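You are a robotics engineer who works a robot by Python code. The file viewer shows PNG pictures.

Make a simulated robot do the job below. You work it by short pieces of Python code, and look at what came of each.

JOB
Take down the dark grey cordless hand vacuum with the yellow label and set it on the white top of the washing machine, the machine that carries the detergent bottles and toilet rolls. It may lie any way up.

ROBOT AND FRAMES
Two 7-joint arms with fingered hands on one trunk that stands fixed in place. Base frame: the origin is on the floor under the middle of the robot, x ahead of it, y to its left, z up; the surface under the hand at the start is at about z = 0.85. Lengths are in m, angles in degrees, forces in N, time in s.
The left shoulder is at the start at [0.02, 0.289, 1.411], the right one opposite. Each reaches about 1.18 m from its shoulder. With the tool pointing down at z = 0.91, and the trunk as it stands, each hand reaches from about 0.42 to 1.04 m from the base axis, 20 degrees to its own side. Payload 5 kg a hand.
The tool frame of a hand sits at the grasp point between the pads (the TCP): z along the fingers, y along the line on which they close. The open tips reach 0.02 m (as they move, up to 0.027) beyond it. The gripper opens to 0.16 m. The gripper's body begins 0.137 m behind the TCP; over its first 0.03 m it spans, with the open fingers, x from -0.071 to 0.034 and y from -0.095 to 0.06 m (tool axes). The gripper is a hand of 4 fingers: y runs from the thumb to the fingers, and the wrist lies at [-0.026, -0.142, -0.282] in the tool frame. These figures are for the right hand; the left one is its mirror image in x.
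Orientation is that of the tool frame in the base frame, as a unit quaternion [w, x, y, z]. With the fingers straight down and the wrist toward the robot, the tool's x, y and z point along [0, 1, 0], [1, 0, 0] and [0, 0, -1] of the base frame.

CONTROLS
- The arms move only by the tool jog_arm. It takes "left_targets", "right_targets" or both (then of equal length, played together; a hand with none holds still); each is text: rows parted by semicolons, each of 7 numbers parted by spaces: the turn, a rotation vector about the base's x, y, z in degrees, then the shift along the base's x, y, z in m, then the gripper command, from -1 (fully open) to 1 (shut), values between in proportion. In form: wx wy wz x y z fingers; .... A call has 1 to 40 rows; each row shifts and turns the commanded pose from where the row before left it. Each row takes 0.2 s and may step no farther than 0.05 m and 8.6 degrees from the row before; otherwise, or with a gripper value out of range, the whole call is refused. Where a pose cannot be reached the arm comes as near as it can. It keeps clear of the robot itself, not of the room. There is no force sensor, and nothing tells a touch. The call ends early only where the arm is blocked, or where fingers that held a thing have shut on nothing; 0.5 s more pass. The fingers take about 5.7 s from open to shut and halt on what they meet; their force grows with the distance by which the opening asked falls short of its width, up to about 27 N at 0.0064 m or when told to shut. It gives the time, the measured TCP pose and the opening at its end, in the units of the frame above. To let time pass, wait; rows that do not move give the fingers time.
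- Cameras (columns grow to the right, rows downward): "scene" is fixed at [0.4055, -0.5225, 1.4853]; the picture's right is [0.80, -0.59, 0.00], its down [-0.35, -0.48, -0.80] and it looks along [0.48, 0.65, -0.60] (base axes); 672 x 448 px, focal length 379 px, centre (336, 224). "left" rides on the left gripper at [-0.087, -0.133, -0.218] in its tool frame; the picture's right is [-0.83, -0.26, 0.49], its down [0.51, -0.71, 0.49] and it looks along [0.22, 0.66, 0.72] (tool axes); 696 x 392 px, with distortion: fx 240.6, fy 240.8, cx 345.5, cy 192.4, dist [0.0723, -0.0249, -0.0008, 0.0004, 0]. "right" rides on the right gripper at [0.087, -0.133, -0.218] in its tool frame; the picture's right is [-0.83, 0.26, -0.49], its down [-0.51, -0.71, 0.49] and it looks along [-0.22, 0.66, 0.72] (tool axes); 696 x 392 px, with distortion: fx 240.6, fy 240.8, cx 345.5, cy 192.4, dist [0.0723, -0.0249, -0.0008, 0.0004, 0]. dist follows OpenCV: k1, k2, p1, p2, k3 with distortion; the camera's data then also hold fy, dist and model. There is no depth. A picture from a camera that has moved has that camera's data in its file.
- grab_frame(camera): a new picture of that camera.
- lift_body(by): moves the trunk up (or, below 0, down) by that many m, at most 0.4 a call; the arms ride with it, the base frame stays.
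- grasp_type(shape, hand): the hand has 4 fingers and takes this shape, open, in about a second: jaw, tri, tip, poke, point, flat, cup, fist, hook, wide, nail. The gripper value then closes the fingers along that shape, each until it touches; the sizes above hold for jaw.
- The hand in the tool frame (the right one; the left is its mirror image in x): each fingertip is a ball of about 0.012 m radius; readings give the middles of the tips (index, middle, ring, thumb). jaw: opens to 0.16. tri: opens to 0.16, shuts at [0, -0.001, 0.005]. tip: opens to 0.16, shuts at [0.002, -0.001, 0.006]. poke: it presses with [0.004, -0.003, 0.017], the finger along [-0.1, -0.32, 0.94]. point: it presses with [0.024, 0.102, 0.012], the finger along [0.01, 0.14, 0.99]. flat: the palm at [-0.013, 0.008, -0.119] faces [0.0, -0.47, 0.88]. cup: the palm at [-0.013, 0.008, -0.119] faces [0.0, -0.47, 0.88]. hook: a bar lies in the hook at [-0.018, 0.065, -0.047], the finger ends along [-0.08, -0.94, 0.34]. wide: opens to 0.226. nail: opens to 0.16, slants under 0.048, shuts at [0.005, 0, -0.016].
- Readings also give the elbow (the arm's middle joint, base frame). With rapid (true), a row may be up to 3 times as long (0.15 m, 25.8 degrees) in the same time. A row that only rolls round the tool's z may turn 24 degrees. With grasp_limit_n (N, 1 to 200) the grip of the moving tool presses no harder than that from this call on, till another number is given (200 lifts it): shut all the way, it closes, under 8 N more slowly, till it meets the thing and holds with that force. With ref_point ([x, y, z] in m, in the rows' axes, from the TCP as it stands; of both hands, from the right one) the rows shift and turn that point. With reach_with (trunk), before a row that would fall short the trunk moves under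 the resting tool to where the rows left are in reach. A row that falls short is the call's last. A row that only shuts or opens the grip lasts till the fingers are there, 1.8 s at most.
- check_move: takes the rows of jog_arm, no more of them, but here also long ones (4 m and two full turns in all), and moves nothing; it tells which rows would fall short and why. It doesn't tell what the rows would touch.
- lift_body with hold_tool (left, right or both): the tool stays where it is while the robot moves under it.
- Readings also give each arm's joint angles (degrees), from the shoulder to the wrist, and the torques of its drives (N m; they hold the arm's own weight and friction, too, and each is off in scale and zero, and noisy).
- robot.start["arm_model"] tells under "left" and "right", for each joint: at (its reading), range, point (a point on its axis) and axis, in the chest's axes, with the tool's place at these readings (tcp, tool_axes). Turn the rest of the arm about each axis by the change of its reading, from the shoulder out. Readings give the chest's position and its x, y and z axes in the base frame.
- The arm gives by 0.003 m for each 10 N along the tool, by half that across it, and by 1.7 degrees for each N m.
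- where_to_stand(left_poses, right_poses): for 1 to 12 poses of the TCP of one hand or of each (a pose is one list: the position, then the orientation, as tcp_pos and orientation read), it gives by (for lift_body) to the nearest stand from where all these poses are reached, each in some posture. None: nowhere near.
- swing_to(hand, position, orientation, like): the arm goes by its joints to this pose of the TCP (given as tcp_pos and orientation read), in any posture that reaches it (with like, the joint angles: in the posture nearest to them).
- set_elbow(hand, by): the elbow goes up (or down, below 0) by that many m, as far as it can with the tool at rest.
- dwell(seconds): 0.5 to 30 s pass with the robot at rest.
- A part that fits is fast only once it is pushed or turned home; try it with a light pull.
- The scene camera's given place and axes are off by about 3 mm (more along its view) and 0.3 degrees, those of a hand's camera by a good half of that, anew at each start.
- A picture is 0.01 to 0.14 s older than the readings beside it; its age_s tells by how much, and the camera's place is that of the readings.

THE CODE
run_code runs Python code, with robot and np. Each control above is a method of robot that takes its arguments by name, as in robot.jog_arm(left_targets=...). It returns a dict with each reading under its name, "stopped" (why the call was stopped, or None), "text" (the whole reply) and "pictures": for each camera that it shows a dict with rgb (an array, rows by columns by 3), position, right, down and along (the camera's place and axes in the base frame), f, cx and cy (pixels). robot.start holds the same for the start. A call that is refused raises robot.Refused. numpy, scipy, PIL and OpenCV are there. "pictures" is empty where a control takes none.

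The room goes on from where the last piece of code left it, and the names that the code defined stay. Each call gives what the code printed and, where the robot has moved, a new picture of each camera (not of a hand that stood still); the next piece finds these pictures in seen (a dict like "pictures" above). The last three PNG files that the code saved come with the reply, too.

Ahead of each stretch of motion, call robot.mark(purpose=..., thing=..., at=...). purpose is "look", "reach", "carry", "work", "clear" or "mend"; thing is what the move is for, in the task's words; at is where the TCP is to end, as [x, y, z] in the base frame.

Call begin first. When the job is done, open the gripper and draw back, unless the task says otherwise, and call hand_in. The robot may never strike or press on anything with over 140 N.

Request:
begin()

```text
The code runs in /workdir/runs/start0.
t: 0.0
left_tcp_pos: [0.6145, 0.3323, 1.2256]
left_orientation: [-0.001, 0.707, 0.707, -0.001]
left_width: 0.1595
left_shape: jaw
left_fingertips: [[-0.0108, 0.0909, 0.0059], [0.0187, 0.0919, 0.006], [0.0477, 0.0932, -0.0002], [-0.0002, -0.0928, 0.0029]]
left_joint angles: [162.4, 7.8, -5.4, 125.4, 3.1, 0.7, -12.5]
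left_joint torques: [31.24, -5.76, 2.38, -12.88, 0.07, 3.11, -0.01]
left_elbow: [0.1877, 0.3513, 1.8204]
right_tcp_pos: [0.766, -0.168, 1.1844]
right_orientation: [0.001, 0.708, 0.706, -0.001]
right_width: 0.1597
right_shape: jaw
right_fingertips: [[0.0106, 0.0907, 0.0047], [-0.0191, 0.0917, 0.0057], [-0.0489, 0.093, 0.0007], [-0.0003, -0.0931, 0.0039]]
right_joint angles: [144.4, -12.0, 1.1, 100.5, 22.0, -6.6, -10.1]
right_joint torques: [46.49, 5.55, -4.52, -19.04, 0.17, 3.63, 0.11]
right_elbow: [0.3003, -0.1943, 1.7486]
trunk travel left (down, up): [-0.412, 0.278]
chest position: [0.0091, 0.0024, 1.4105]
chest axes: [[1.0, 0.0002, -0.0072], [-0.0002, 1.0, -0.0013], [0.0072, 0.0013, 1.0]]
at 0 s; pictures: scene, right, left
```

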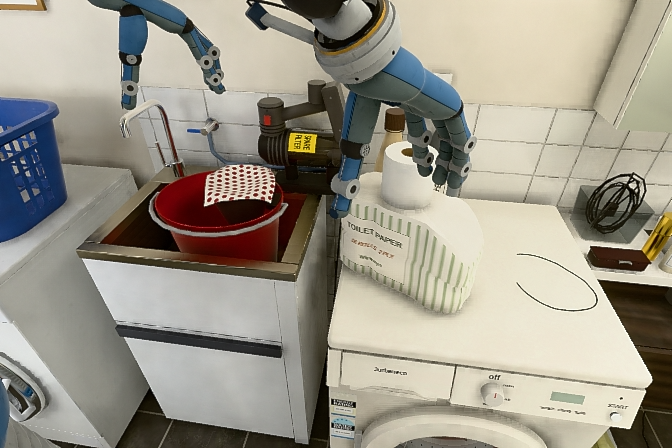

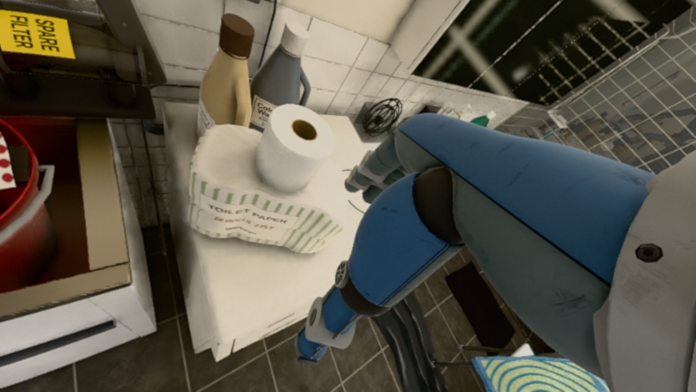

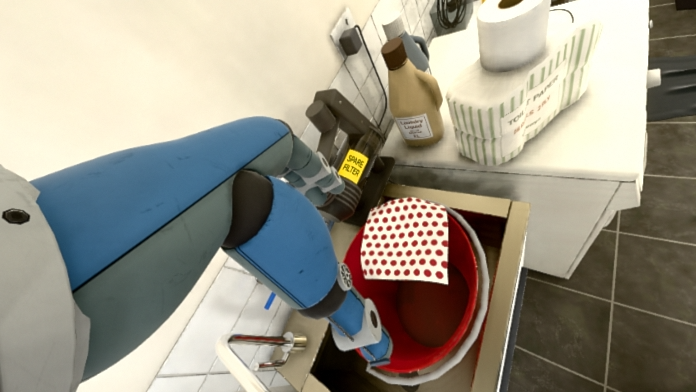

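```python
from PIL import Image
import cv2, json
P0=robot.start['pictures']
for k,v in P0.items():
    print(k,{a:(b if a!='rgb' else b.shape) for a,b in v.items()})
def crop(p,box,s,name):
    im=Image.fromarray(p['rgb']).crop(box); im=im.resize((im.width*s,im.height*s),Image.BICUBIC); im.save(name)
crop(P0['scene'],(230,50,400,230),6,'a.png')
crop(P0['left'],(270,60,440,240),6,'b.png')
crop(P0['right'],(0,0,260,200),4,'c.png')
print(robot.start['arm_model'])
```

```text
scene {'position': array([ 0.4055, -0.5225,  1.4853]), 'right': array([ 0.8039, -0.5948,  0.    ]), 'down': array([-0.355 , -0.4798, -0.8023]), 'along': array([ 0.4772,  0.645 , -0.5969]), 'f': 379.2, 'cx': 336.0, 'cy': 224.0, 'age_s': 0.062, 'rgb': (448, 672, 3)}
right {'position': array([ 0.6341, -0.0817,  1.4013]), 'right': array([ 0.2595, -0.8343,  0.4865]), 'down': array([-0.709 , -0.5066, -0.4907]), 'along': array([ 0.6557, -0.2176, -0.723 ]), 'f': 240.6, 'cx': 345.5, 'cy': 192.4, 'fy': 240.8, 'dist': array([ 0.0723, -0.0249, -0.0008,  0.0004,  0.    ]), 'model': 'radial', 'age_s': 0.033, 'rgb': (392, 696, 3)}
left {'position': array([0.4808, 0.2472, 1.4446]), 'right': array([-0.258 , -0.8356, -0.4849]), 'down': array([-0.7108,  0.5041, -0.4906]), 'along': array([ 0.6544,  0.2181, -0.724 ]), 'f': 240.6, 'cx': 345.5, 'cy': 192.4, 'fy': 240.8, 'dist': array([ 0.0723, -0.0249, -0.0008,  0.0004,  0.    ]), 'model': 'radial', 'age_s': 0.039, 'rgb': (392, 696, 3)}
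{'left': {'at': [162.42, 7.76, -5.39, 125.36, 3.08, 0.65, -12.51], 'range': [[-66.0, 170.0], [-23.0, 147.0], [-147.0, 147.0], [2.0, 144.0], [-164.0, 164.0], [-115.0, 115.0], [-172.0, 172.0]], 'point': [[0.0098, 0.2064, 0.0013], [0.0098, 0.2873, 0.0014], [0.0491, 0.3052, 0.1284], [0.1734, 0.3504, 0.4142], [0.2804, 0.3558, 0.3295], [0.4498, 0.3555, 0.1057], [0.4835, 0.3556, 0.0622]], 'axis': [[0.0, -1.0, -0.0013], [-0.9555, -0.0004, 0.2951], [-0.2924, -0.1338, -0.9469], [-0.1294, 0.9866, -0.0995], [-0.6035, 0.0012, 0.7973], [0.1714, -0.9764, 0.1313], [-0.6124, -0.0012, 0.7906]], 'slides': [False, False, False, False, False, False, False], 'tcp': [0.596, 0.3295, -0.1744], 'tool_axes': [[-0.0002, 1.0, 0.0014], [0.9999, 0.0002, 0.0133], [0.0133, 0.0014, -0.9999]]}, 'right': {'at': [144.38, -12.0, 1.07, 100.51, 22.0, -6.63, -10.09], 'range': [[-66.0, 170.0], [-23.0, 147.0], [-147.0, 147.0], [2.0, 144.0], [-164.0, 164.0], [-115.0, 115.0], [-172.0, 172.0]], 'point': [[0.0099, -0.21, 0.0007], [0.0099, -0.2909, 0.0006], [0.0855, -0.2631, 0.1079], [0.2903, -0.1977, 0.3381], [0.4068, -0.193, 0.2671], [0.6028, -0.1984, 0.0662], [0.6365, -0.1983, 0.0227]], 'axis': [[0.0, -1.0, -0.0013], [0.8171, 0.0007, -0.5765], [0.5639, 0.2069, 0.7995], [-0.1352, 0.9782, -0.1578], [0.6981, -0.019, -0.7157], [-0.138, -0.9845, -0.1085], [0.6124, 0.0013, -0.7906]], 'slides': [False, False, False, False, False, False, False], 'tcp': [0.7489, -0.1715, -0.2138], 'tool_axes': [[-0.0005, 1.0, 0.0012], [0.9999, 0.0005, 0.0133], [0.0133, 0.0012, -0.9999]]}}
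at 0 s; pictures: a.png, b.png, c.png
```

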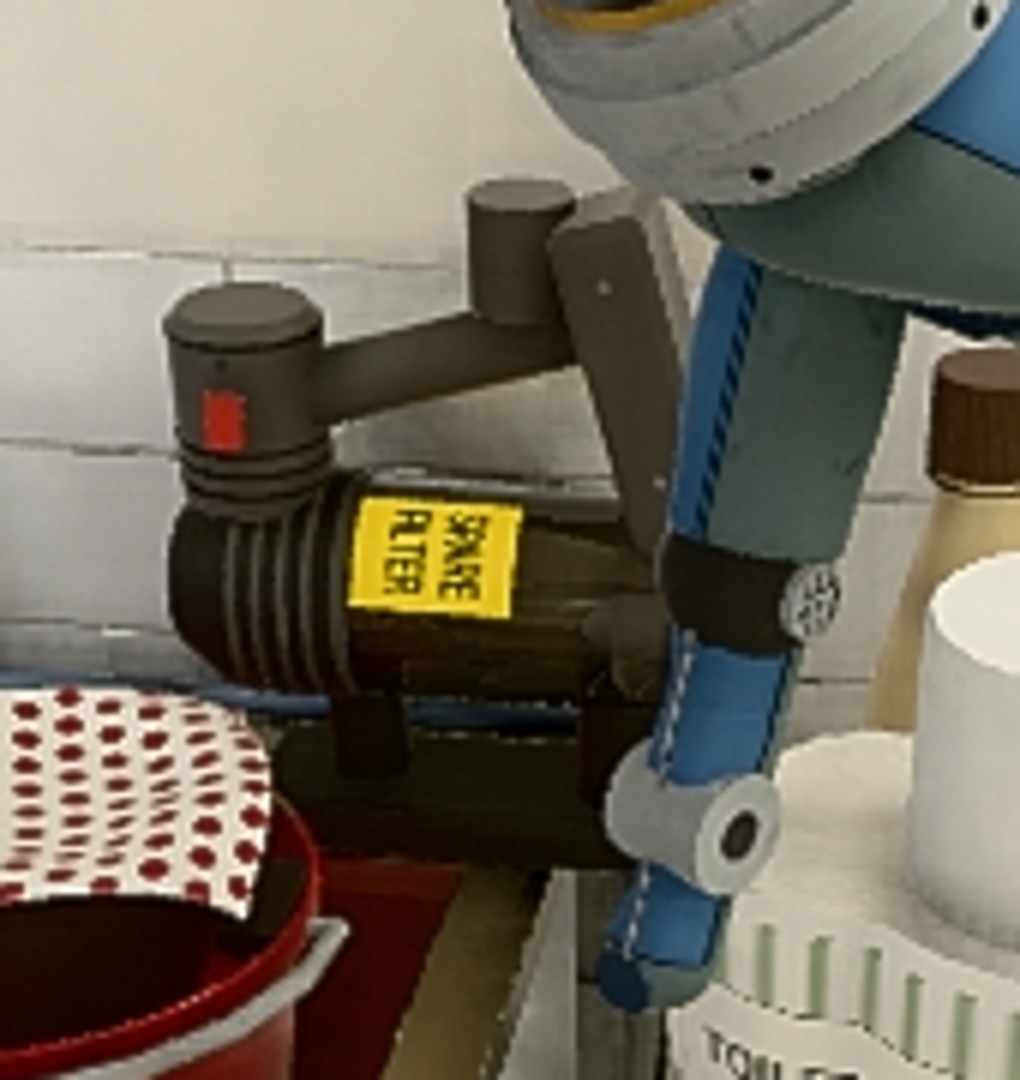

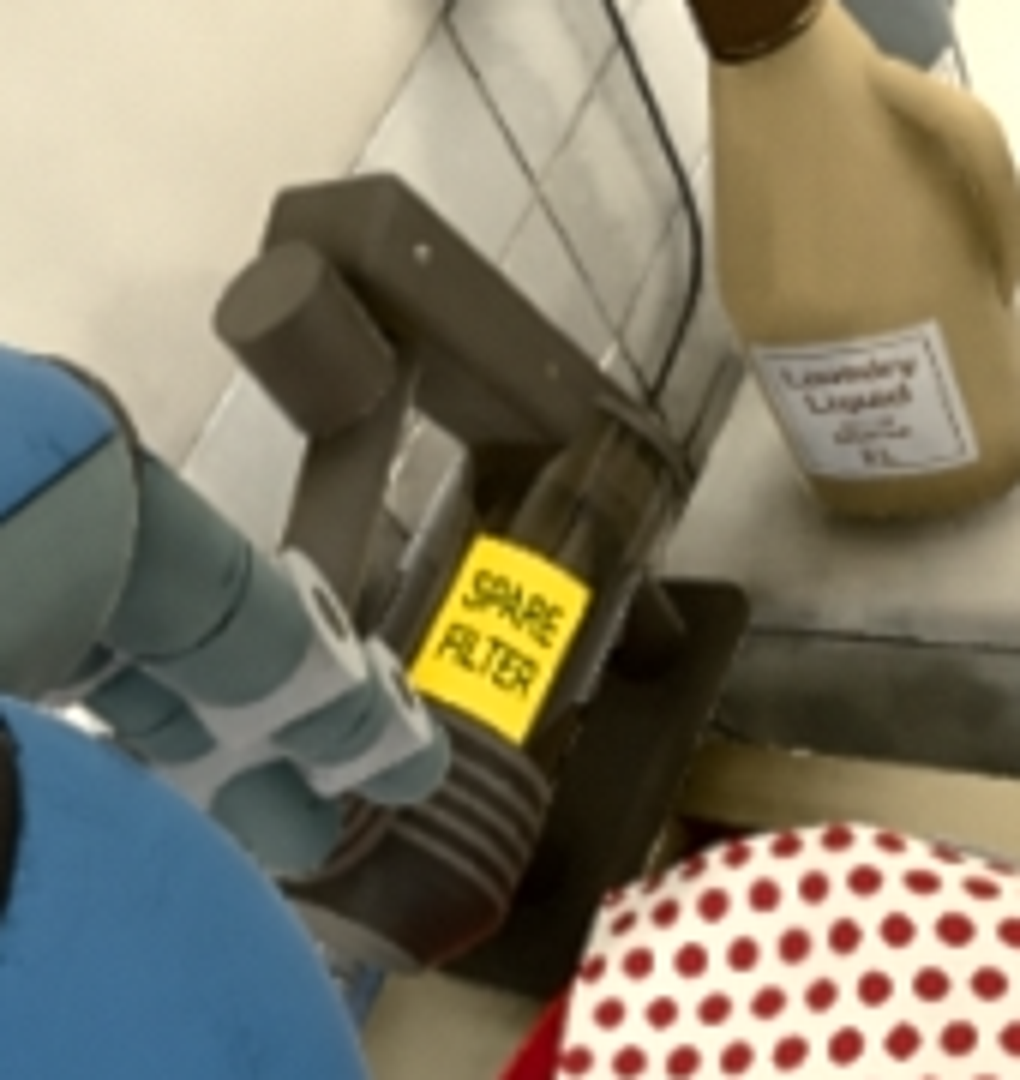

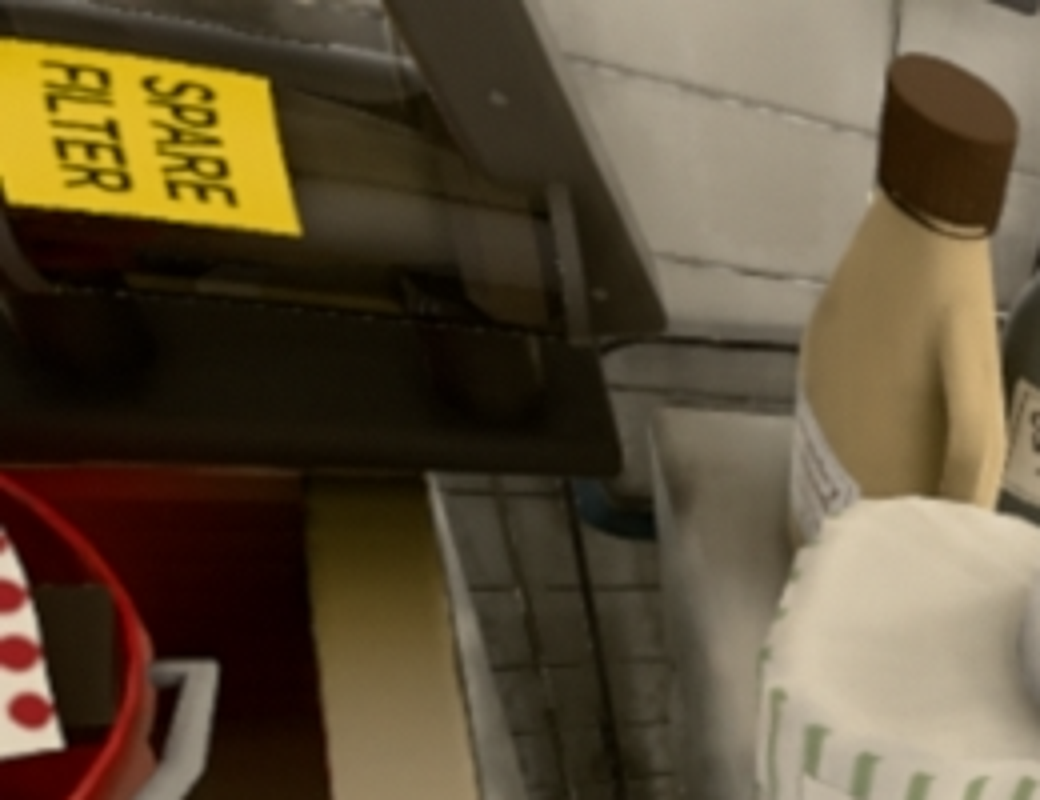

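```python
from scipy.spatial.transform import Rotation as Rot
np.set_printoptions(precision=4,suppress=True)
def Kof(p):
    return np.array([[p['f'],0,p['cx']],[0,p.get('fy',p['f']),p['cy']],[0,0,1.]]), np.array(p.get('dist',np.zeros(5)),float)
def Rof(p): return np.array([p['right'],p['down'],p['along']]).T
def ray(p,u,v):
    K,d=Kof(p)
    x=cv2.undistortPointsIter(np.array([[[u,v]]],float),K,d,None,None,(3,100,1e-9))[0,0]
    r=Rof(p)@np.array([x[0],x[1],1]); return np.array(p['position']),r/np.linalg.norm(r)
def proj(p,X):
    K,d=Kof(p); X=np.atleast_2d(X).astype(float)
    c=(X-p['position'])@Rof(p)
    return cv2.projectPoints(c,np.zeros(3),np.zeros(3),K,d)[0][:,0]
def tri(*obs):
    A=np.zeros((3,3));b=np.zeros(3)
    for p,u,v in obs:
        o,r=ray(p,u,v);M=np.eye(3)-np.outer(r,r);A+=M;b+=M@o
    X=np.linalg.solve(A,b)
    return X,[np.round(proj(p,X)[0]-[u,v],1) for p,u,v in obs]
def onz(p,u,v,z):
    o,r=ray(p,u,v);return o+r*(z-o[2])/r[2]
S,L,R=P0['scene'],P0['left'],P0['right']
def s_(x,y): return (S,230+x/6-.5,50+y/6-.5)
def l_(x,y): return (L,270+x/6-.5,60+y/6-.5)
def r_(x,y): return (R,x/4-.5,y/4-.5)
print('label TR',tri(s_(523,505),l_(483,535),r_(270,77)))
print('label BR',tri(s_(512,618),l_(590,585),r_(302,236)))
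print('label TL',tri(s_(360,497),l_(408,680)))
print('label BL',tri(s_(350,607),l_(522,745)))
print('screw1',tri(s_(604,288),l_(422,250)))
print('screw2',tri(s_(660,483),l_(552,371),r_(498,97)))
print('cyl top',tri(s_(520,193),l_(268,290)))
print('bottle cap',tri(s_(990,368),r_(955,92),(L,392,45)))
def crop(p,box,s,name,g=1.0):
    a=(255*(p['rgb']/255.)**g).astype(np.uint8)
    im=Image.fromarray(a).crop(box); im=im.resize((im.width*s,im.height*s),Image.BICUBIC); im.save(name)
crop(S,(230,50,400,230),6,'a.png',.5)
crop(L,(270,60,440,240),6,'b.png',.5)
crop(R,(0,0,260,200),4,'c.png',.5)
```

```text
label TR (array([0.9569, 0.3148, 1.053 ]), [array([-0.2,  0.8]), array([-0.3, -0.7]), array([-0.6, -0.4])])
label BR (array([0.9311, 0.288 , 1.0156]), [array([-0.3,  0. ]), array([0.3, 0.4]), array([ 0.8, -0.8])])
label TL (array([0.9006, 0.3665, 1.0556]), [array([-0.,  0.]), array([-0., -0.])])
label BL (array([0.8767, 0.3427, 1.0147]), [array([-0.2,  0.3]), array([-0.2, -0.4])])
screw1 (array([0.9752, 0.2731, 1.1631]), [array([-0.1,  0.2]), array([-0.1, -0.2])])
screw2 (array([0.9923, 0.2562, 1.0753]), [array([-0.3,  0.6]), array([-0.1, -0.3]), array([ 0.2, -0.6])])
cyl top (array([0.9677, 0.3255, 1.1909]), [array([-0.2,  0.7]), array([-0.5, -0.7])])
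bottle cap (array([1.0513, 0.1149, 1.1573]), [array([-0.5,  0.5]), array([0.4, 0.8]), array([-0.6, -0.8])])
at 0 s; pictures: a.png, b.png, c.png
```

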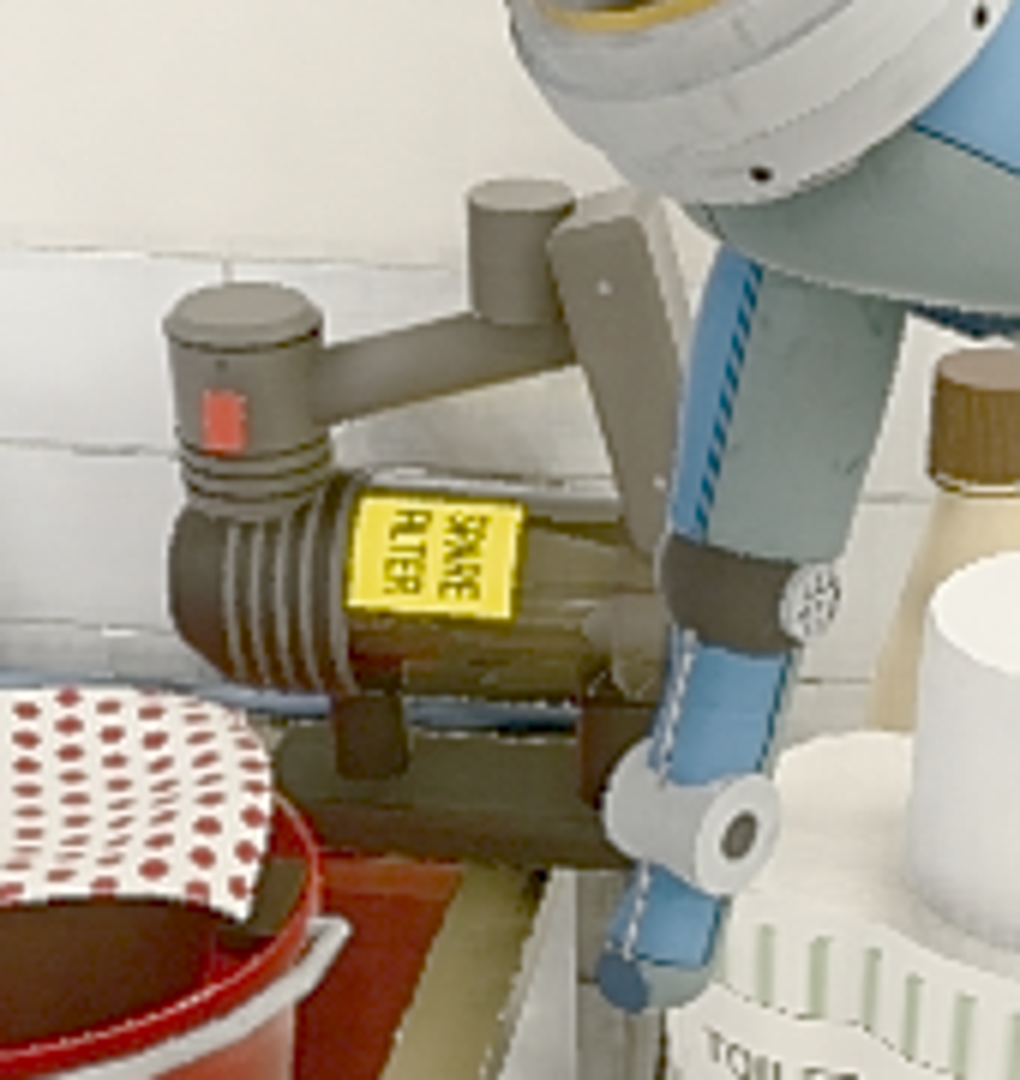

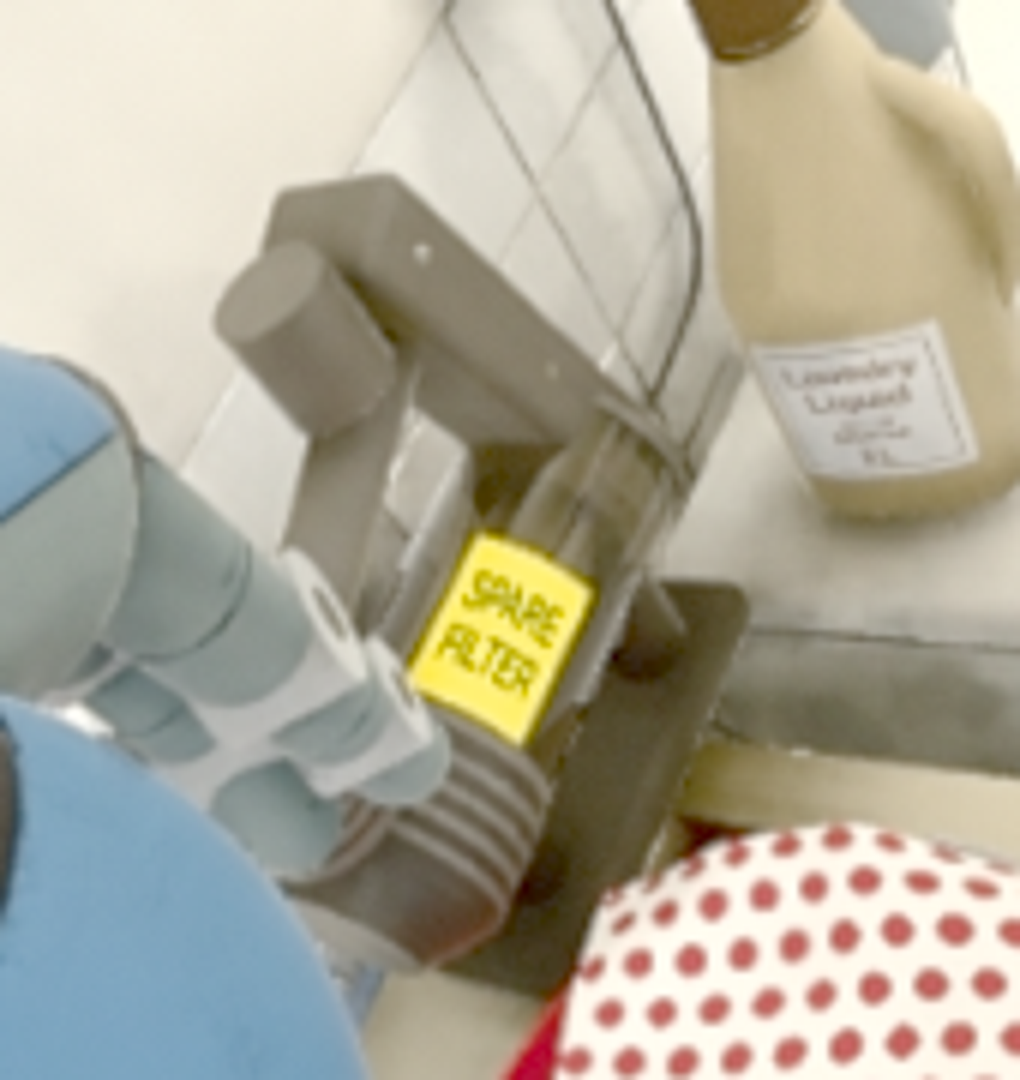

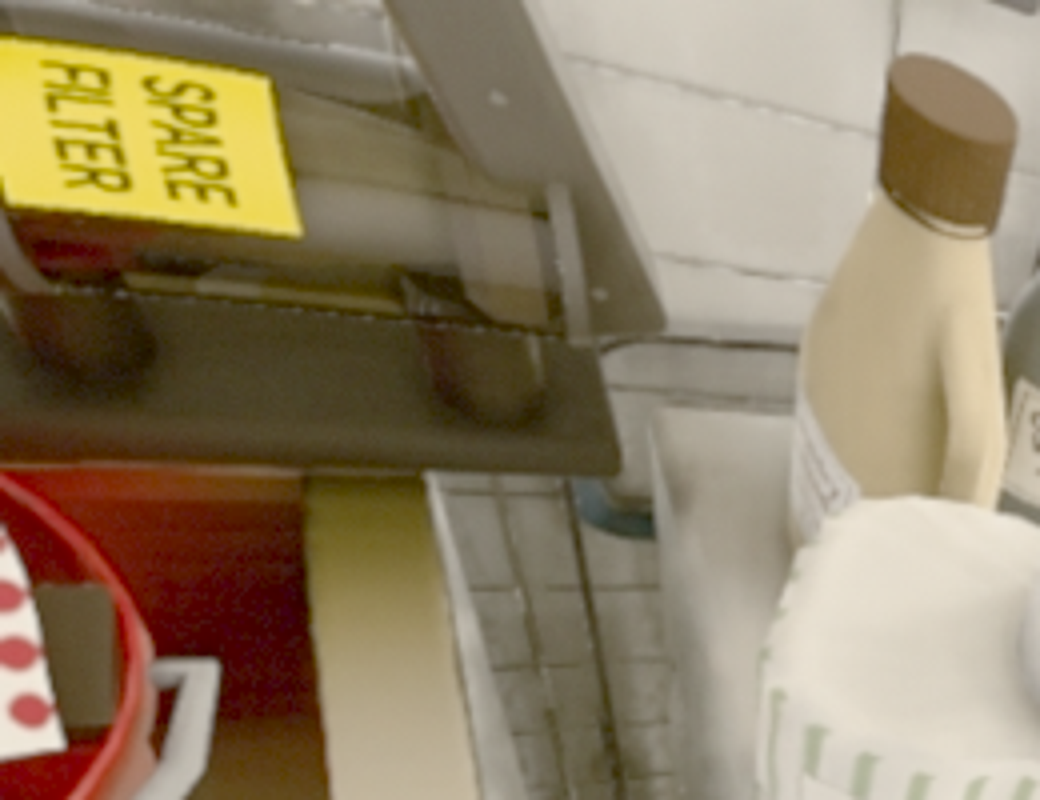

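```python
crop(S,(300,100,672,448),3,'a.png',.9)
crop(R,(130,0,480,392),3,'b.png',.8)
crop(L,(320,0,696,300),3,'c.png',1.2)
for n,(u,v) in dict(FL=(329,340),FR=(651,381),BR=(556,206),Bm=(470,199)).items(): print(n,onz(S,u,v,.85))
print(tri((S,329,340),(R,215,345),(L,641,176)))
```

```text
FL [ 0.6723 -0.1384  0.85  ]
FR [ 1.0879 -0.5552  0.85  ]
BR [ 1.4974 -0.1556  0.85  ]
Bm [1.3219 0.0222 0.85  ]
(array([ 0.6736, -0.128 ,  0.8395]), [array([-2.4, -0.6]), array([4.3, 0. ]), array([-2.7,  0.7])])
at 0 s; pictures: a.png, b.png, c.png
```

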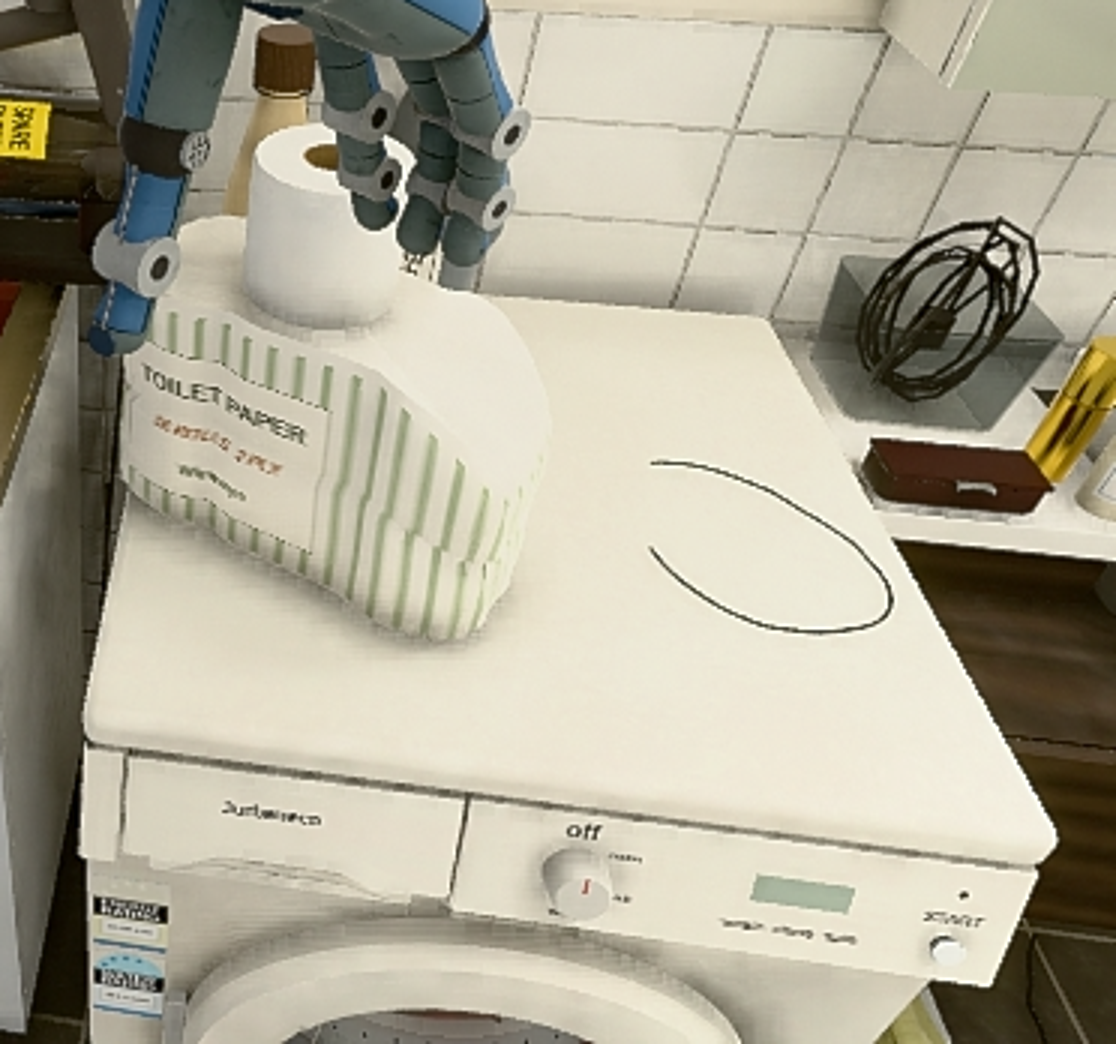

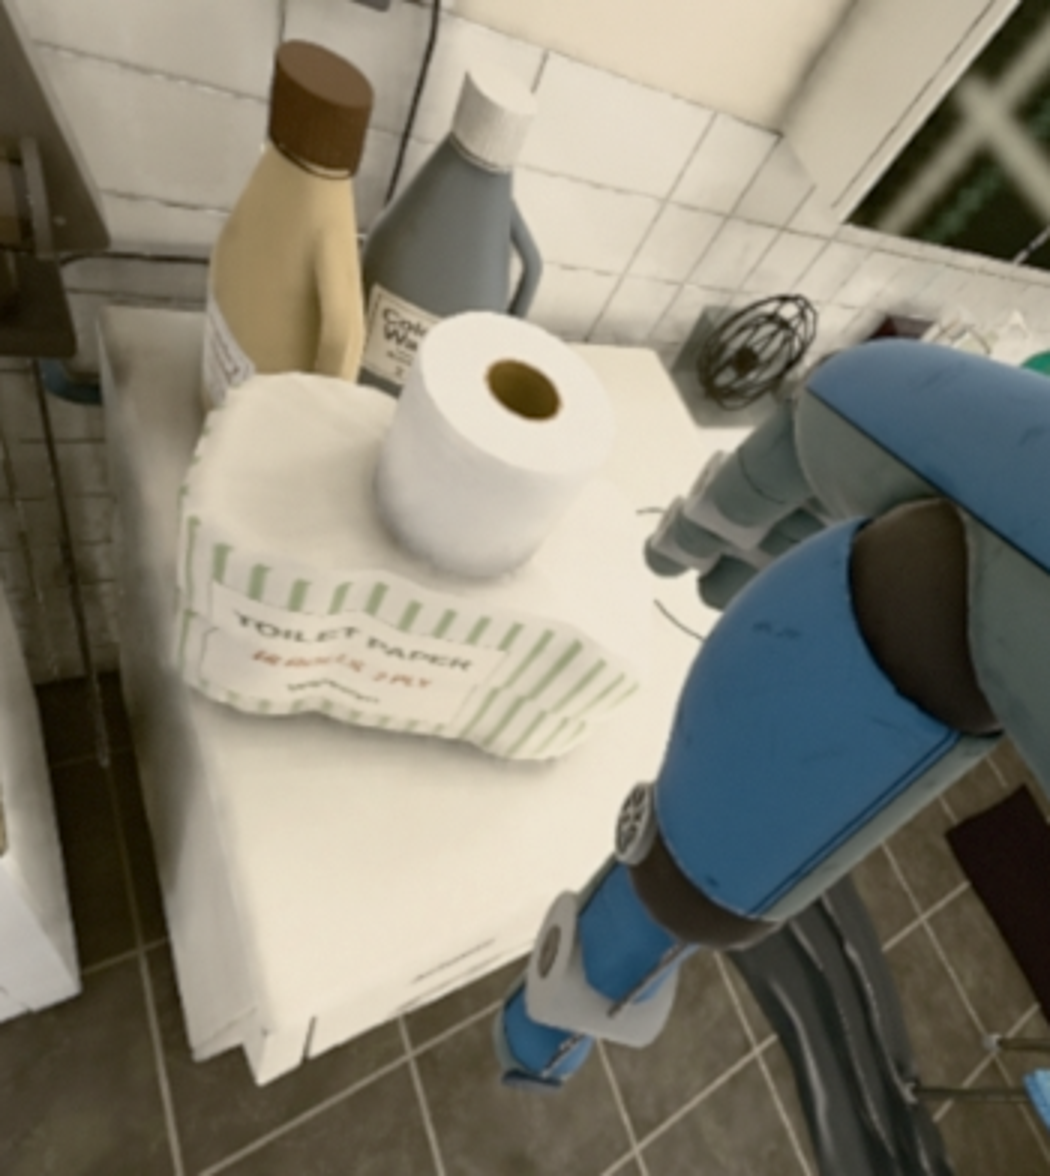

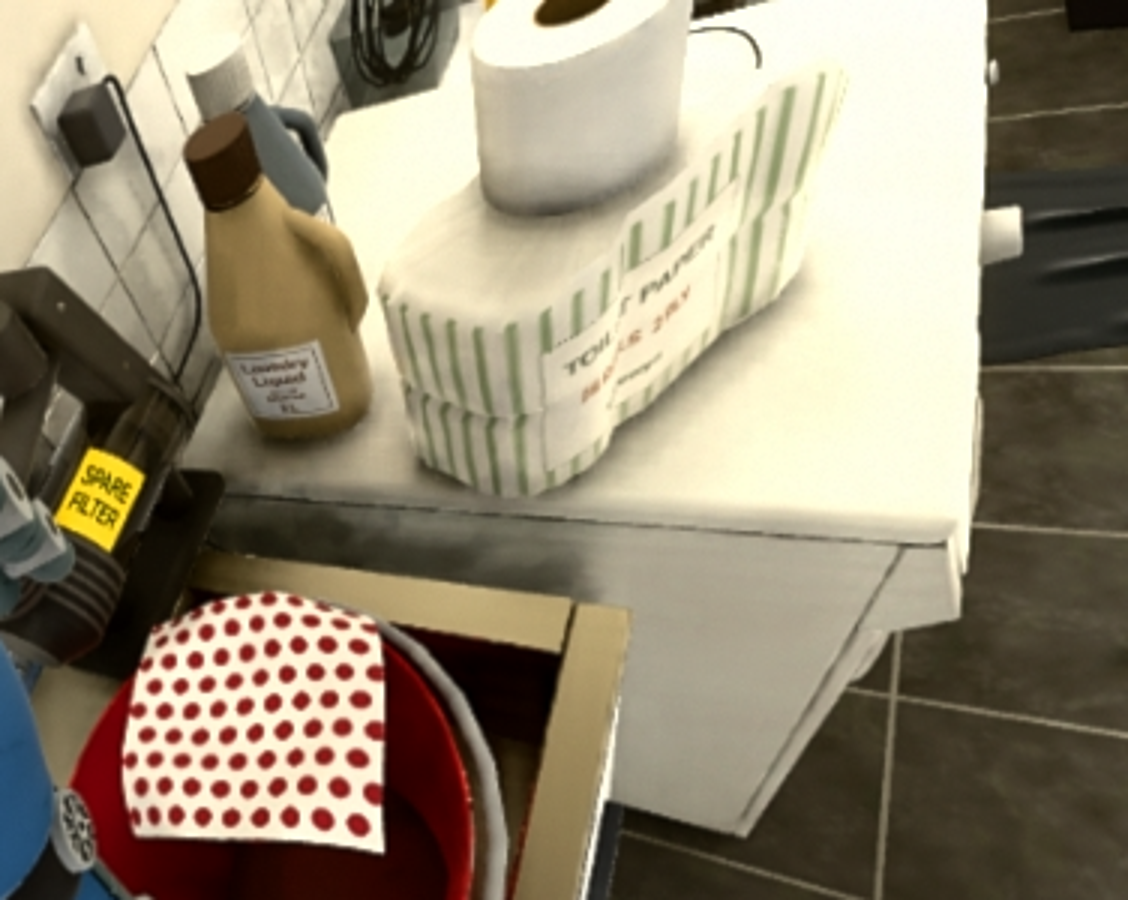

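```python
c=np.sqrt(.5)
W=np.array([[c,-c,0],[c,c,0],[0,0,1]]) # base->wall (u,n,z)
def w(X): return W@np.array(X)
def b(X): return W.T@np.array(X)
def T(name,*obs):
    X,e=tri(*obs);print(name,w(X),e);return w(X)
def onn(p,u,v,n):
    o,r=ray(p,u,v);o=w(o);r=w(r);return o+r*(n-o[1])/r[1]
def s3(x,y): return (S,300+x/3-.5,100+y/3-.5)
def r3(x,y): return (R,130+x/3-.5,y/3-.5)
def l3(x,y): return (L,320+x/3-.5,y/3-.5)
T('label TR',s_(523,505),l_(483,535),r_(270,77))
T('label BR',s_(512,618),l_(590,585),r_(302,236))
T('label TL',s_(360,497),l_(408,680))
T('label BL',s_(350,607),l_(522,745))
T('screw1',s_(604,288),l_(422,250))
T('screw2',s_(660,483),l_(552,371),r_(498,97))
T('cyl top',s_(520,193),l_(268,290))
T('shelf FR',l_(745,590),r_(620,465))
T('post R',l_(650,655),r_(490,390))
T('post L',s_(372,765),r_(100,360))
T('batt top front right',s_(632,218),l_(392,176))
T('roll top',s3(330,156),r3(523,389),l3(572,2))
T('white cap',r3(503,88),l3(212,48))
T('cord end1',s3(651,464),r3(637,512))
T('cord end2',s3(651,548),r3(655,600),l3(758,68))
T('washer BR',s3(768,320),r3(655,350),l3(340,113))
T('tile',s3(770,28),r3(716,113))
T('tile',s3(540,15),r3(547,52))
for n,o in dict(motor_top=s_(243,310),motor_l=s_(165,325),motor_r=s_(323,325),h1t=s_(325,348),h1b=s_(325,428),h2t=s_(470,312),h2b=s_(575,362),cyl_l=s_(468,195),cyl_r=s_(573,195),cyl_b=s_(520,310),binL=s_(168,570),rail=s_(500,485)).items(): print(n,onn(*o,.914))
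for n,o in dict(red=s_(224,422),bt1=s_(550,240),bt2=s_(632,218),s3=r_(600,294),bb=r_(665,325),bb2=r_(590,335)).items(): print(n,onn(*o,.882))
for pt in [(651,464),(740,480),(840,530),(892,600),(820,632),(730,615),(651,548),(440,645),(490,620),(520,560),(125,490),(300,580)]: print(pt,w(onz(*s3(*pt),.85)))
```

```text
label TR [0.454  0.8993 1.053 ] [array([-0.2,  0.8]), array([-0.3, -0.7]), array([-0.6, -0.4])]
label BR [0.4548 0.8621 1.0156] [array([-0.3,  0. ]), array([0.3, 0.4]), array([ 0.8, -0.8])]
label TL [0.3776 0.896  1.0556] [array([-0.,  0.]), array([-0., -0.])]
label BL [0.3776 0.8623 1.0147] [array([-0.2,  0.3]), array([-0.2, -0.4])]
screw1 [0.4964 0.8827 1.1631] [array([-0.1,  0.2]), array([-0.1, -0.2])]
screw2 [0.5205 0.8828 1.0753] [array([-0.3,  0.6]), array([-0.1, -0.3]), array([ 0.2, -0.6])]
cyl top [0.4541 0.9144 1.1909] [array([-0.2,  0.7]), array([-0.5, -0.7])]
shelf FR [0.5442 0.8721 0.8883] [array([0.3, 0.3]), array([ 0.1, -0.5])]
post R [0.4975 0.9068 0.8967] [array([-0.4, -0.4]), array([-0.2,  0.8])]
post L [0.3749 0.8906 0.9153] [array([0.1, 0. ]), array([-0.2,  0.1])]
batt top front right [0.5072 0.8868 1.1896] [array([-0.4,  1.1]), array([-0.7, -1.2])]
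roll top [0.6973 0.6115 1.155 ] [array([-0.4,  0.5]), array([ 0.6, -0.9]), array([0.2, 0.2])]
white cap [0.7957 0.8841 1.1485] [array([ 0.4, -1.2]), array([0.5, 0.9])]
cord end1 [1.0053 0.7095 0.8463] [array([ 0.5, -0.5]), array([-0.4,  0.4])]
cord end2 [0.9385 0.5479 0.9159] [array([-5.4, -6.7]), array([10.1,  7.7]), array([-11.1,   8.3])]
washer BR [1.1723 0.9604 0.843 ] [array([-0.3, -0.3]), array([0.6, 0.1]), array([-0.2,  0.6])]
tile [1.098  1.0084 1.1205] [array([-0.1,  0.3]), array([ 0.1, -0.3])]
tile [0.8958 1.0077 1.1217] [array([-0.2,  0.5]), array([ 0.2, -0.5])]
motor_top [0.3242 0.914  1.135 ]
motor_l [0.2862 0.914  1.1262]
motor_r [0.3614 0.914  1.13  ]
h1t [0.3614 0.914  1.1194]
h1b [0.3582 0.914  1.0811]
h2t [0.4302 0.914  1.1394]
h2b [0.4778 0.914  1.1191]
cyl_l [0.4317 0.914  1.1908]
cyl_r [0.4782 0.914  1.1928]
cyl_b [0.4532 0.914  1.1415]
binL [0.2719 0.914  1.0034]
rail [0.441  0.914  1.0581]
red [0.3204 0.882  1.0942]
bt1 [0.4737 0.882  1.1831]
bt2 [0.509  0.882  1.1938]
s3 [0.5447 0.882  0.9883]
bb [0.5685 0.882  0.9752]
bb2 [0.5391 0.882  0.9635]
(651, 464) [1.0015 0.7028 0.85  ]
(740, 480) [1.07   0.6927 0.85  ]
(840, 530) [1.131  0.6424 0.85  ]
(892, 600) [1.1425 0.5702 0.85  ]
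(820, 632) [1.0794 0.5302 0.85  ]
(730, 615) [1.0202 0.5374 0.85  ]
(651, 548) [0.9789 0.5997 0.85  ]
(440, 645) [0.8091 0.4778 0.85  ]
(490, 620) [0.8468 0.5067 0.85  ]
(520, 560) [0.8766 0.5715 0.85  ]
(125, 490) [0.5663 0.605  0.85  ]
(300, 580) [0.7101 0.5257 0.85  ]
at 0 s; pictures: none, as the robot has not moved
```

```python
T('sink FR',(S,296,275),l3(630,608),(R,131,283))
T('cloth corner',(S,204,206),(L,363,279))
T('cloth corner2',(S,271,203),(L,448,284),(R,15,187))
T('tap spout',(S,127,137),(L,262,366))
T('tap base',(S,180,175),(L,300,342))
def Rgrasp(tilt,slope,yaw=0):
    # wall-frame orientation -> base
    R0=np.array([[-1,0,0],[0,1,0],[0,0,-1.]]).T
    Rw=Rot.from_euler('z',yaw,degrees=True).as_matrix()@Rot.from_euler('y',-slope,degrees=True).as_matrix()@Rot.from_euler('x',tilt,degrees=True).as_matrix()@R0
    return W.T@Rw
def quat(Rm):
    q=Rot.from_matrix(Rm).as_quat();return [q[3],q[0],q[1],q[2]]
def Rq(q): return Rot.from_quat([q[1],q[2],q[3],q[0]]).as_matrix()
st=robot.start
pR=np.array(st['right_tcp_pos']);RR=Rq(st['right_orientation'])
def row(p0,R0,p1,R1,g):
    return ' '.join('%.4f'%x for x in [*Rot.from_matrix(R1@R0.T).as_rotvec(degrees=True),*(np.array(p1)-p0),g])
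for tilt in (25,30,35,40,45,55):
    Rg=Rgrasp(tilt,15); pg=b([.40,.914,1.112])+Rg[:,2]*.012
    print(tilt,'wrist',w(pg+Rg@[-.026,-.142,-.282]),'cam',w(pg+Rg@[.087,-.133,-.218]))
    print('  ',robot.check_move(right_targets=row(pR,RR,pg,Rg,0))['text'])
    print('  ',robot.where_to_stand(right_poses=[[*map(float,pg),*map(float,quat(Rg))]])['text'])
def rect(p,z,u0,u1,n0,n1,res=.001):
    U,N=np.meshgrid(np.arange(u0,u1,res),np.arange(n1,n0,-res))
    X=np.stack([U,N,np.full_like(U,z)],-1).reshape(-1,3)@W
    uv=proj(p,X).reshape(*U.shape,2).astype(np.float32)
    im=cv2.remap(p['rgb'],uv[...,0],uv[...,1],cv2.INTER_CUBIC)
    for u in np.arange(np.ceil(u0*10)/10,u1,.1):
        x=int((u-u0)/res);cv2.line(im,(x,0),(x,im.shape[0]),(255,0,0),1);cv2.putText(im,'%.1f'%u,(x+2,12),0,.45,(255,0,0))
    for n in np.arange(np.ceil(n0*10)/10,n1,.1):
        y=int((n1-n)/res);cv2.line(im,(0,y),(im.shape[1],y),(255,0,0),1);cv2.putText(im,'%.1f'%n,(2,y-2),0,.45,(255,0,0))
    return im
Image.fromarray(np.hstack([rect(p,.847,.5,1.25,.3,1.02) for p in (S,R,L)])).save('a.png')
```

```text
sink FR [0.4687 0.5339 0.863 ] [array([-0.5, -0. ]), array([0.7, 0.4]), array([ 1.3, -1.3])]
cloth corner [0.1617 0.7919 0.8806] [array([ 9.5, -7.5]), array([ 6.8, 14.1])]
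cloth corner2 [0.3247 0.6821 0.9149] [array([-17.5,  12.1]), array([-15. , -46.9]), array([-43.3,  15.6])]
tap spout [-0.0309  0.8132  1.066 ] [array([10., -5.]), array([ 3.7, 21.3])]
tap base [-0.0134  0.9279  0.8698] [array([ 0.3, -0.1]), array([0.1, 0.5])]
25 wrist [0.3773 0.6712 1.2971] cam [0.2822 0.7064 1.2155]
   right hand would fall short: row 1 (row 1: joint 2 at its end (1 is at the shoulder); short by 0.033 m and 3.0 degrees; no clear posture reaches the last pose from here; with reach_with the robot looks for a place from which the rows are in reach)
right fingertips at the last pose, as now bent (base frame): [[0.979, 0.437, 1.133], [1.001, 0.417, 1.14], [1.018, 0.398, 1.154], [0.882, 0.297, 1.063]]
   by: None
30 wrist [0.383 0.656 1.276] cam [0.287  0.6958 1.1976]
   right hand would fall short: row 1 (row 1: joint 2 at its end (1 is at the shoulder); short by 0.019 m and 2.0 degrees; no clear posture reaches the last pose from here; with reach_with the robot looks for a place from which the rows are in reach)
right fingertips at the last pose, as now bent (base frame): [[0.976, 0.437, 1.141], [0.998, 0.417, 1.148], [1.015, 0.397, 1.161], [0.887, 0.299, 1.056]]
   by: None
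35 wrist [0.389  0.6428 1.2537] cam [0.292  0.6869 1.1788]
   right hand would fall short: row 1 (row 1: joint 2 at its end (1 is at the shoulder); short by 0.016 m and 2.0 degrees; the last pose is in reach with the trunk moved by -0.05 m; with reach_with the robot looks for a place from which the rows are in reach)
right fingertips at the last pose, as now bent (base frame): [[0.972, 0.436, 1.148], [0.994, 0.417, 1.155], [1.011, 0.396, 1.168], [0.892, 0.302, 1.051]]
   by: None
40 wrist [0.3952 0.6317 1.2303] cam [0.2972 0.6797 1.1593]
   every row is in reach
right fingertips at the last pose, as now bent (base frame): [[0.969, 0.435, 1.155], [0.99, 0.415, 1.162], [1.007, 0.394, 1.175], [0.897, 0.305, 1.045]]
   by: None
45 wrist [0.4017 0.6227 1.2062] cam [0.3026 0.6743 1.1393]
   every row is in reach
right fingertips at the last pose, as now bent (base frame): [[0.964, 0.433, 1.161], [0.986, 0.414, 1.169], [1.002, 0.392, 1.182], [0.903, 0.309, 1.04]]
   by: None
55 wrist [0.4151 0.6114 1.156 ] cam [0.3136 0.669  1.0984]
   every row is in reach
right fingertips at the last pose, as now bent (base frame): [[0.955, 0.428, 1.174], [0.976, 0.409, 1.182], [0.992, 0.387, 1.193], [0.914, 0.317, 1.032]]
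   by: None
at 0 s; pictures: scene
```

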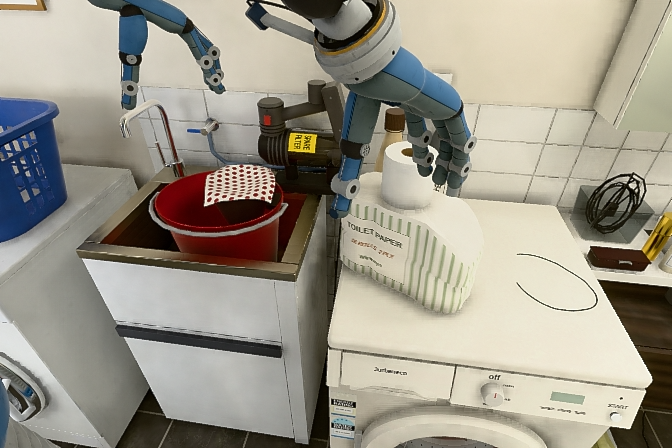

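View /workdir/runs/start0/a.png

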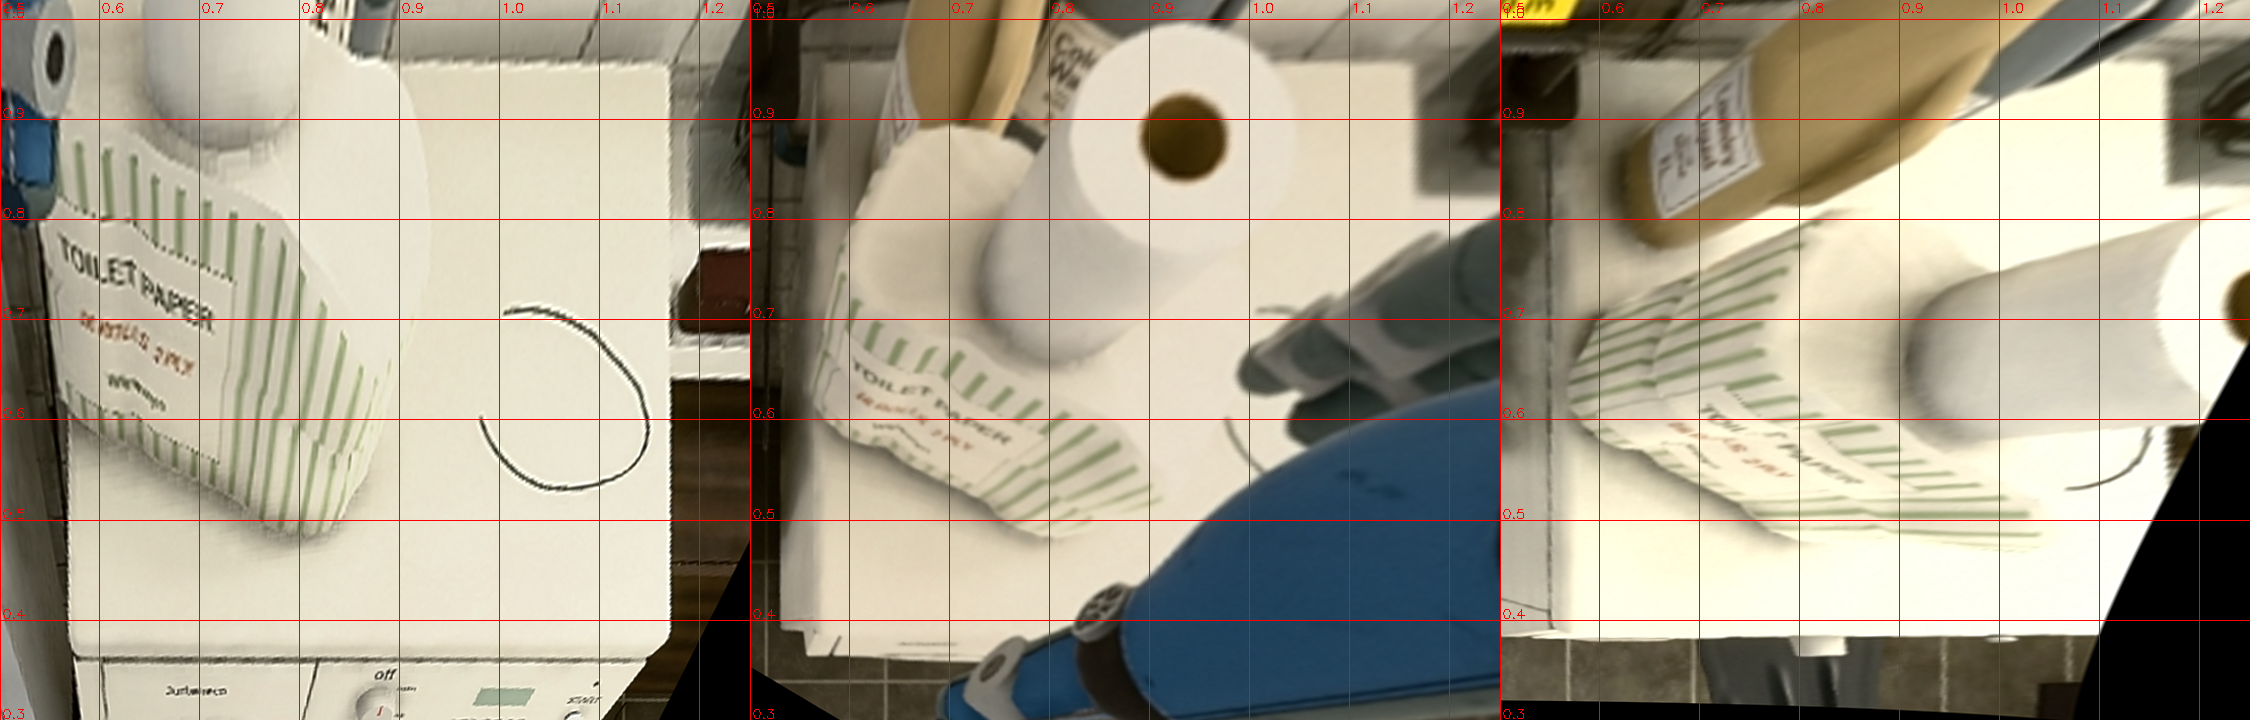

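```python
from scipy.spatial.transform import Slerp
from math import comb
def bez(pts,s):
    pts=np.array(pts,float);k=len(pts)-1
    return sum(comb(k,i)*s**i*(1-s)**(k-i)*pts[i] for i in range(k+1))
def ease(t): return t*t*(3-2*t)
def path(pts,R0,R1,N,rf=lambda s:s):
    sl=Slerp([0,1],Rot.from_matrix([R0,R1]))
    return [(bez(pts,ease(i/N)),sl(min(1,max(0,rf(ease(i/N))))).as_matrix()) for i in range(N+1)]
def rows(ps,g):
    gs=g if hasattr(g,'__len__') else [g]*(len(ps)-1)
    return '; '.join(row(*ps[i],*ps[i+1],gs[i]) for i in range(len(ps)-1))
def maxstep(ps): return max(np.linalg.norm(ps[i+1][0]-ps[i][0]) for i in range(len(ps)-1)),max(np.degrees(Rot.from_matrix(ps[i+1][1]@ps[i][1].T).magnitude()) for i in range(len(ps)-1))
Rg=Rgrasp(42,18); H=np.array([.388,.914,1.107]); pg=b(H)+Rg[:,2]*.012
pre=pg-Rg[:,2]*.12
print(w(pR),w(pre))
psR=path([pR,b([.50,.46,1.24]),pre-Rg[:,2]*.11,pre],RR,Rg,20)
pL=np.array(st['left_tcp_pos']);RL=Rq(st['left_orientation'])
psL=path([pL,pL+[-.06,.18,0]],RL,RL,10); psL+= [psL[-1]]*10
print(maxstep(psR),maxstep(psL))
print(robot.check_move(right_targets=rows(psR,.08),left_targets=rows(psL,-1))['text'])
keyR=np.array([[.011,.092,.005],[-.048,.093,0],[0,-.093,.003],[.087,-.133,-.218],[-.026,-.142,-.282],[0,.1,-.07],[0,0,-.15]])
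keyL=keyR*[-1,1,1]
for (p,Rm),(q,Rn) in zip(psR,psL):
    A=(p+keyR@Rm.T)@W.T;B=(q+keyL@Rn.T)@W.T
    d=np.linalg.norm(A[:,None]-B[None],axis=2).min()
    dr=np.hypot(np.maximum(np.hypot(A[:,0]-.697,A[:,1]-.611)-.055,0),np.maximum(A[:,2]-1.155,0)).min()
    print(w(p),round(d,3),round(dr,3),A[:,2].min().round(3))
print(robot.check_move(right_targets=row(pR,RR,pre,Rg,0)+';'+row(pre,Rg,pg,Rg,0)+';0 0 0 0 0 0.05 1;0 0 0 -0.01 -0.01 0.1 1;'+row(pg+[-.01,-.01,.15],Rg,b([.42,.42,1.28]),Rg,1)+';'+row(b([.42,.42,1.28]),Rg,b([.98,.46,1.2]),Rg,1)+';0 0 0 0 0 -0.12 1')['text'])
```

```text
[0.6604 0.4228 1.1844] [0.3632 0.8417 1.1833]
(np.float64(0.04863733285936994), np.float64(5.0702589357571215)) (np.float64(0.028081025622295207), np.float64(0.0))
every row is in reach
left fingertips at the last pose, as now bent (base frame): [[0.643, 0.5, 1.222], [0.644, 0.53, 1.221], [0.645, 0.559, 1.227], [0.459, 0.511, 1.224]]
right fingertips at the last pose, as now bent (base frame): [[0.88, 0.407, 1.236], [0.902, 0.388, 1.245], [0.918, 0.367, 1.259], [0.817, 0.275, 1.124]]
[0.6604 0.4228 1.1844] 0.361 0.067 1.179
[0.6569 0.4237 1.1856] 0.363 0.066 1.181
[0.647  0.4266 1.189 ] 0.367 0.064 1.184
[0.6312 0.4325 1.1941] 0.372 0.062 1.187
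[0.6105 0.4427 1.2006] 0.376 0.064 1.19
[0.5858 0.4582 1.2077] 0.378 0.073 1.193
[0.5582 0.4798 1.2149] 0.377 0.087 1.196
[0.5287 0.5075 1.2217] 0.371 0.098 1.198
[0.4987 0.5408 1.2275] 0.359 0.117 1.199
[0.4694 0.5784 1.2317] 0.341 0.147 1.198
[0.4422 0.6186 1.2339] 0.317 0.184 1.196
[0.4181 0.6595 1.2338] 0.293 0.224 1.191
[0.3979 0.6989 1.2315] 0.278 0.26 1.185
[0.3822 0.735  1.2269] 0.272 0.271 1.176
[0.3711 0.7663 1.2205] 0.258 0.281 1.167
[0.3644 0.792  1.2128] 0.244 0.29 1.157
[0.3612 0.8117 1.2045] 0.236 0.295 1.146
[0.3606 0.8258 1.1964] 0.232 0.298 1.137
[0.3615 0.835  1.1896] 0.23 0.299 1.129
[0.3627 0.8401 1.185 ] 0.23 0.299 1.124
[0.3632 0.8417 1.1833] 0.23 0.299 1.122
every row is in reach
right fingertips at the last pose, as now bent (base frame): [[1.047, -0.299, 1.133], [1.068, -0.318, 1.142], [1.084, -0.339, 1.156], [0.984, -0.431, 1.021]]
at 0 s; pictures: scene
```

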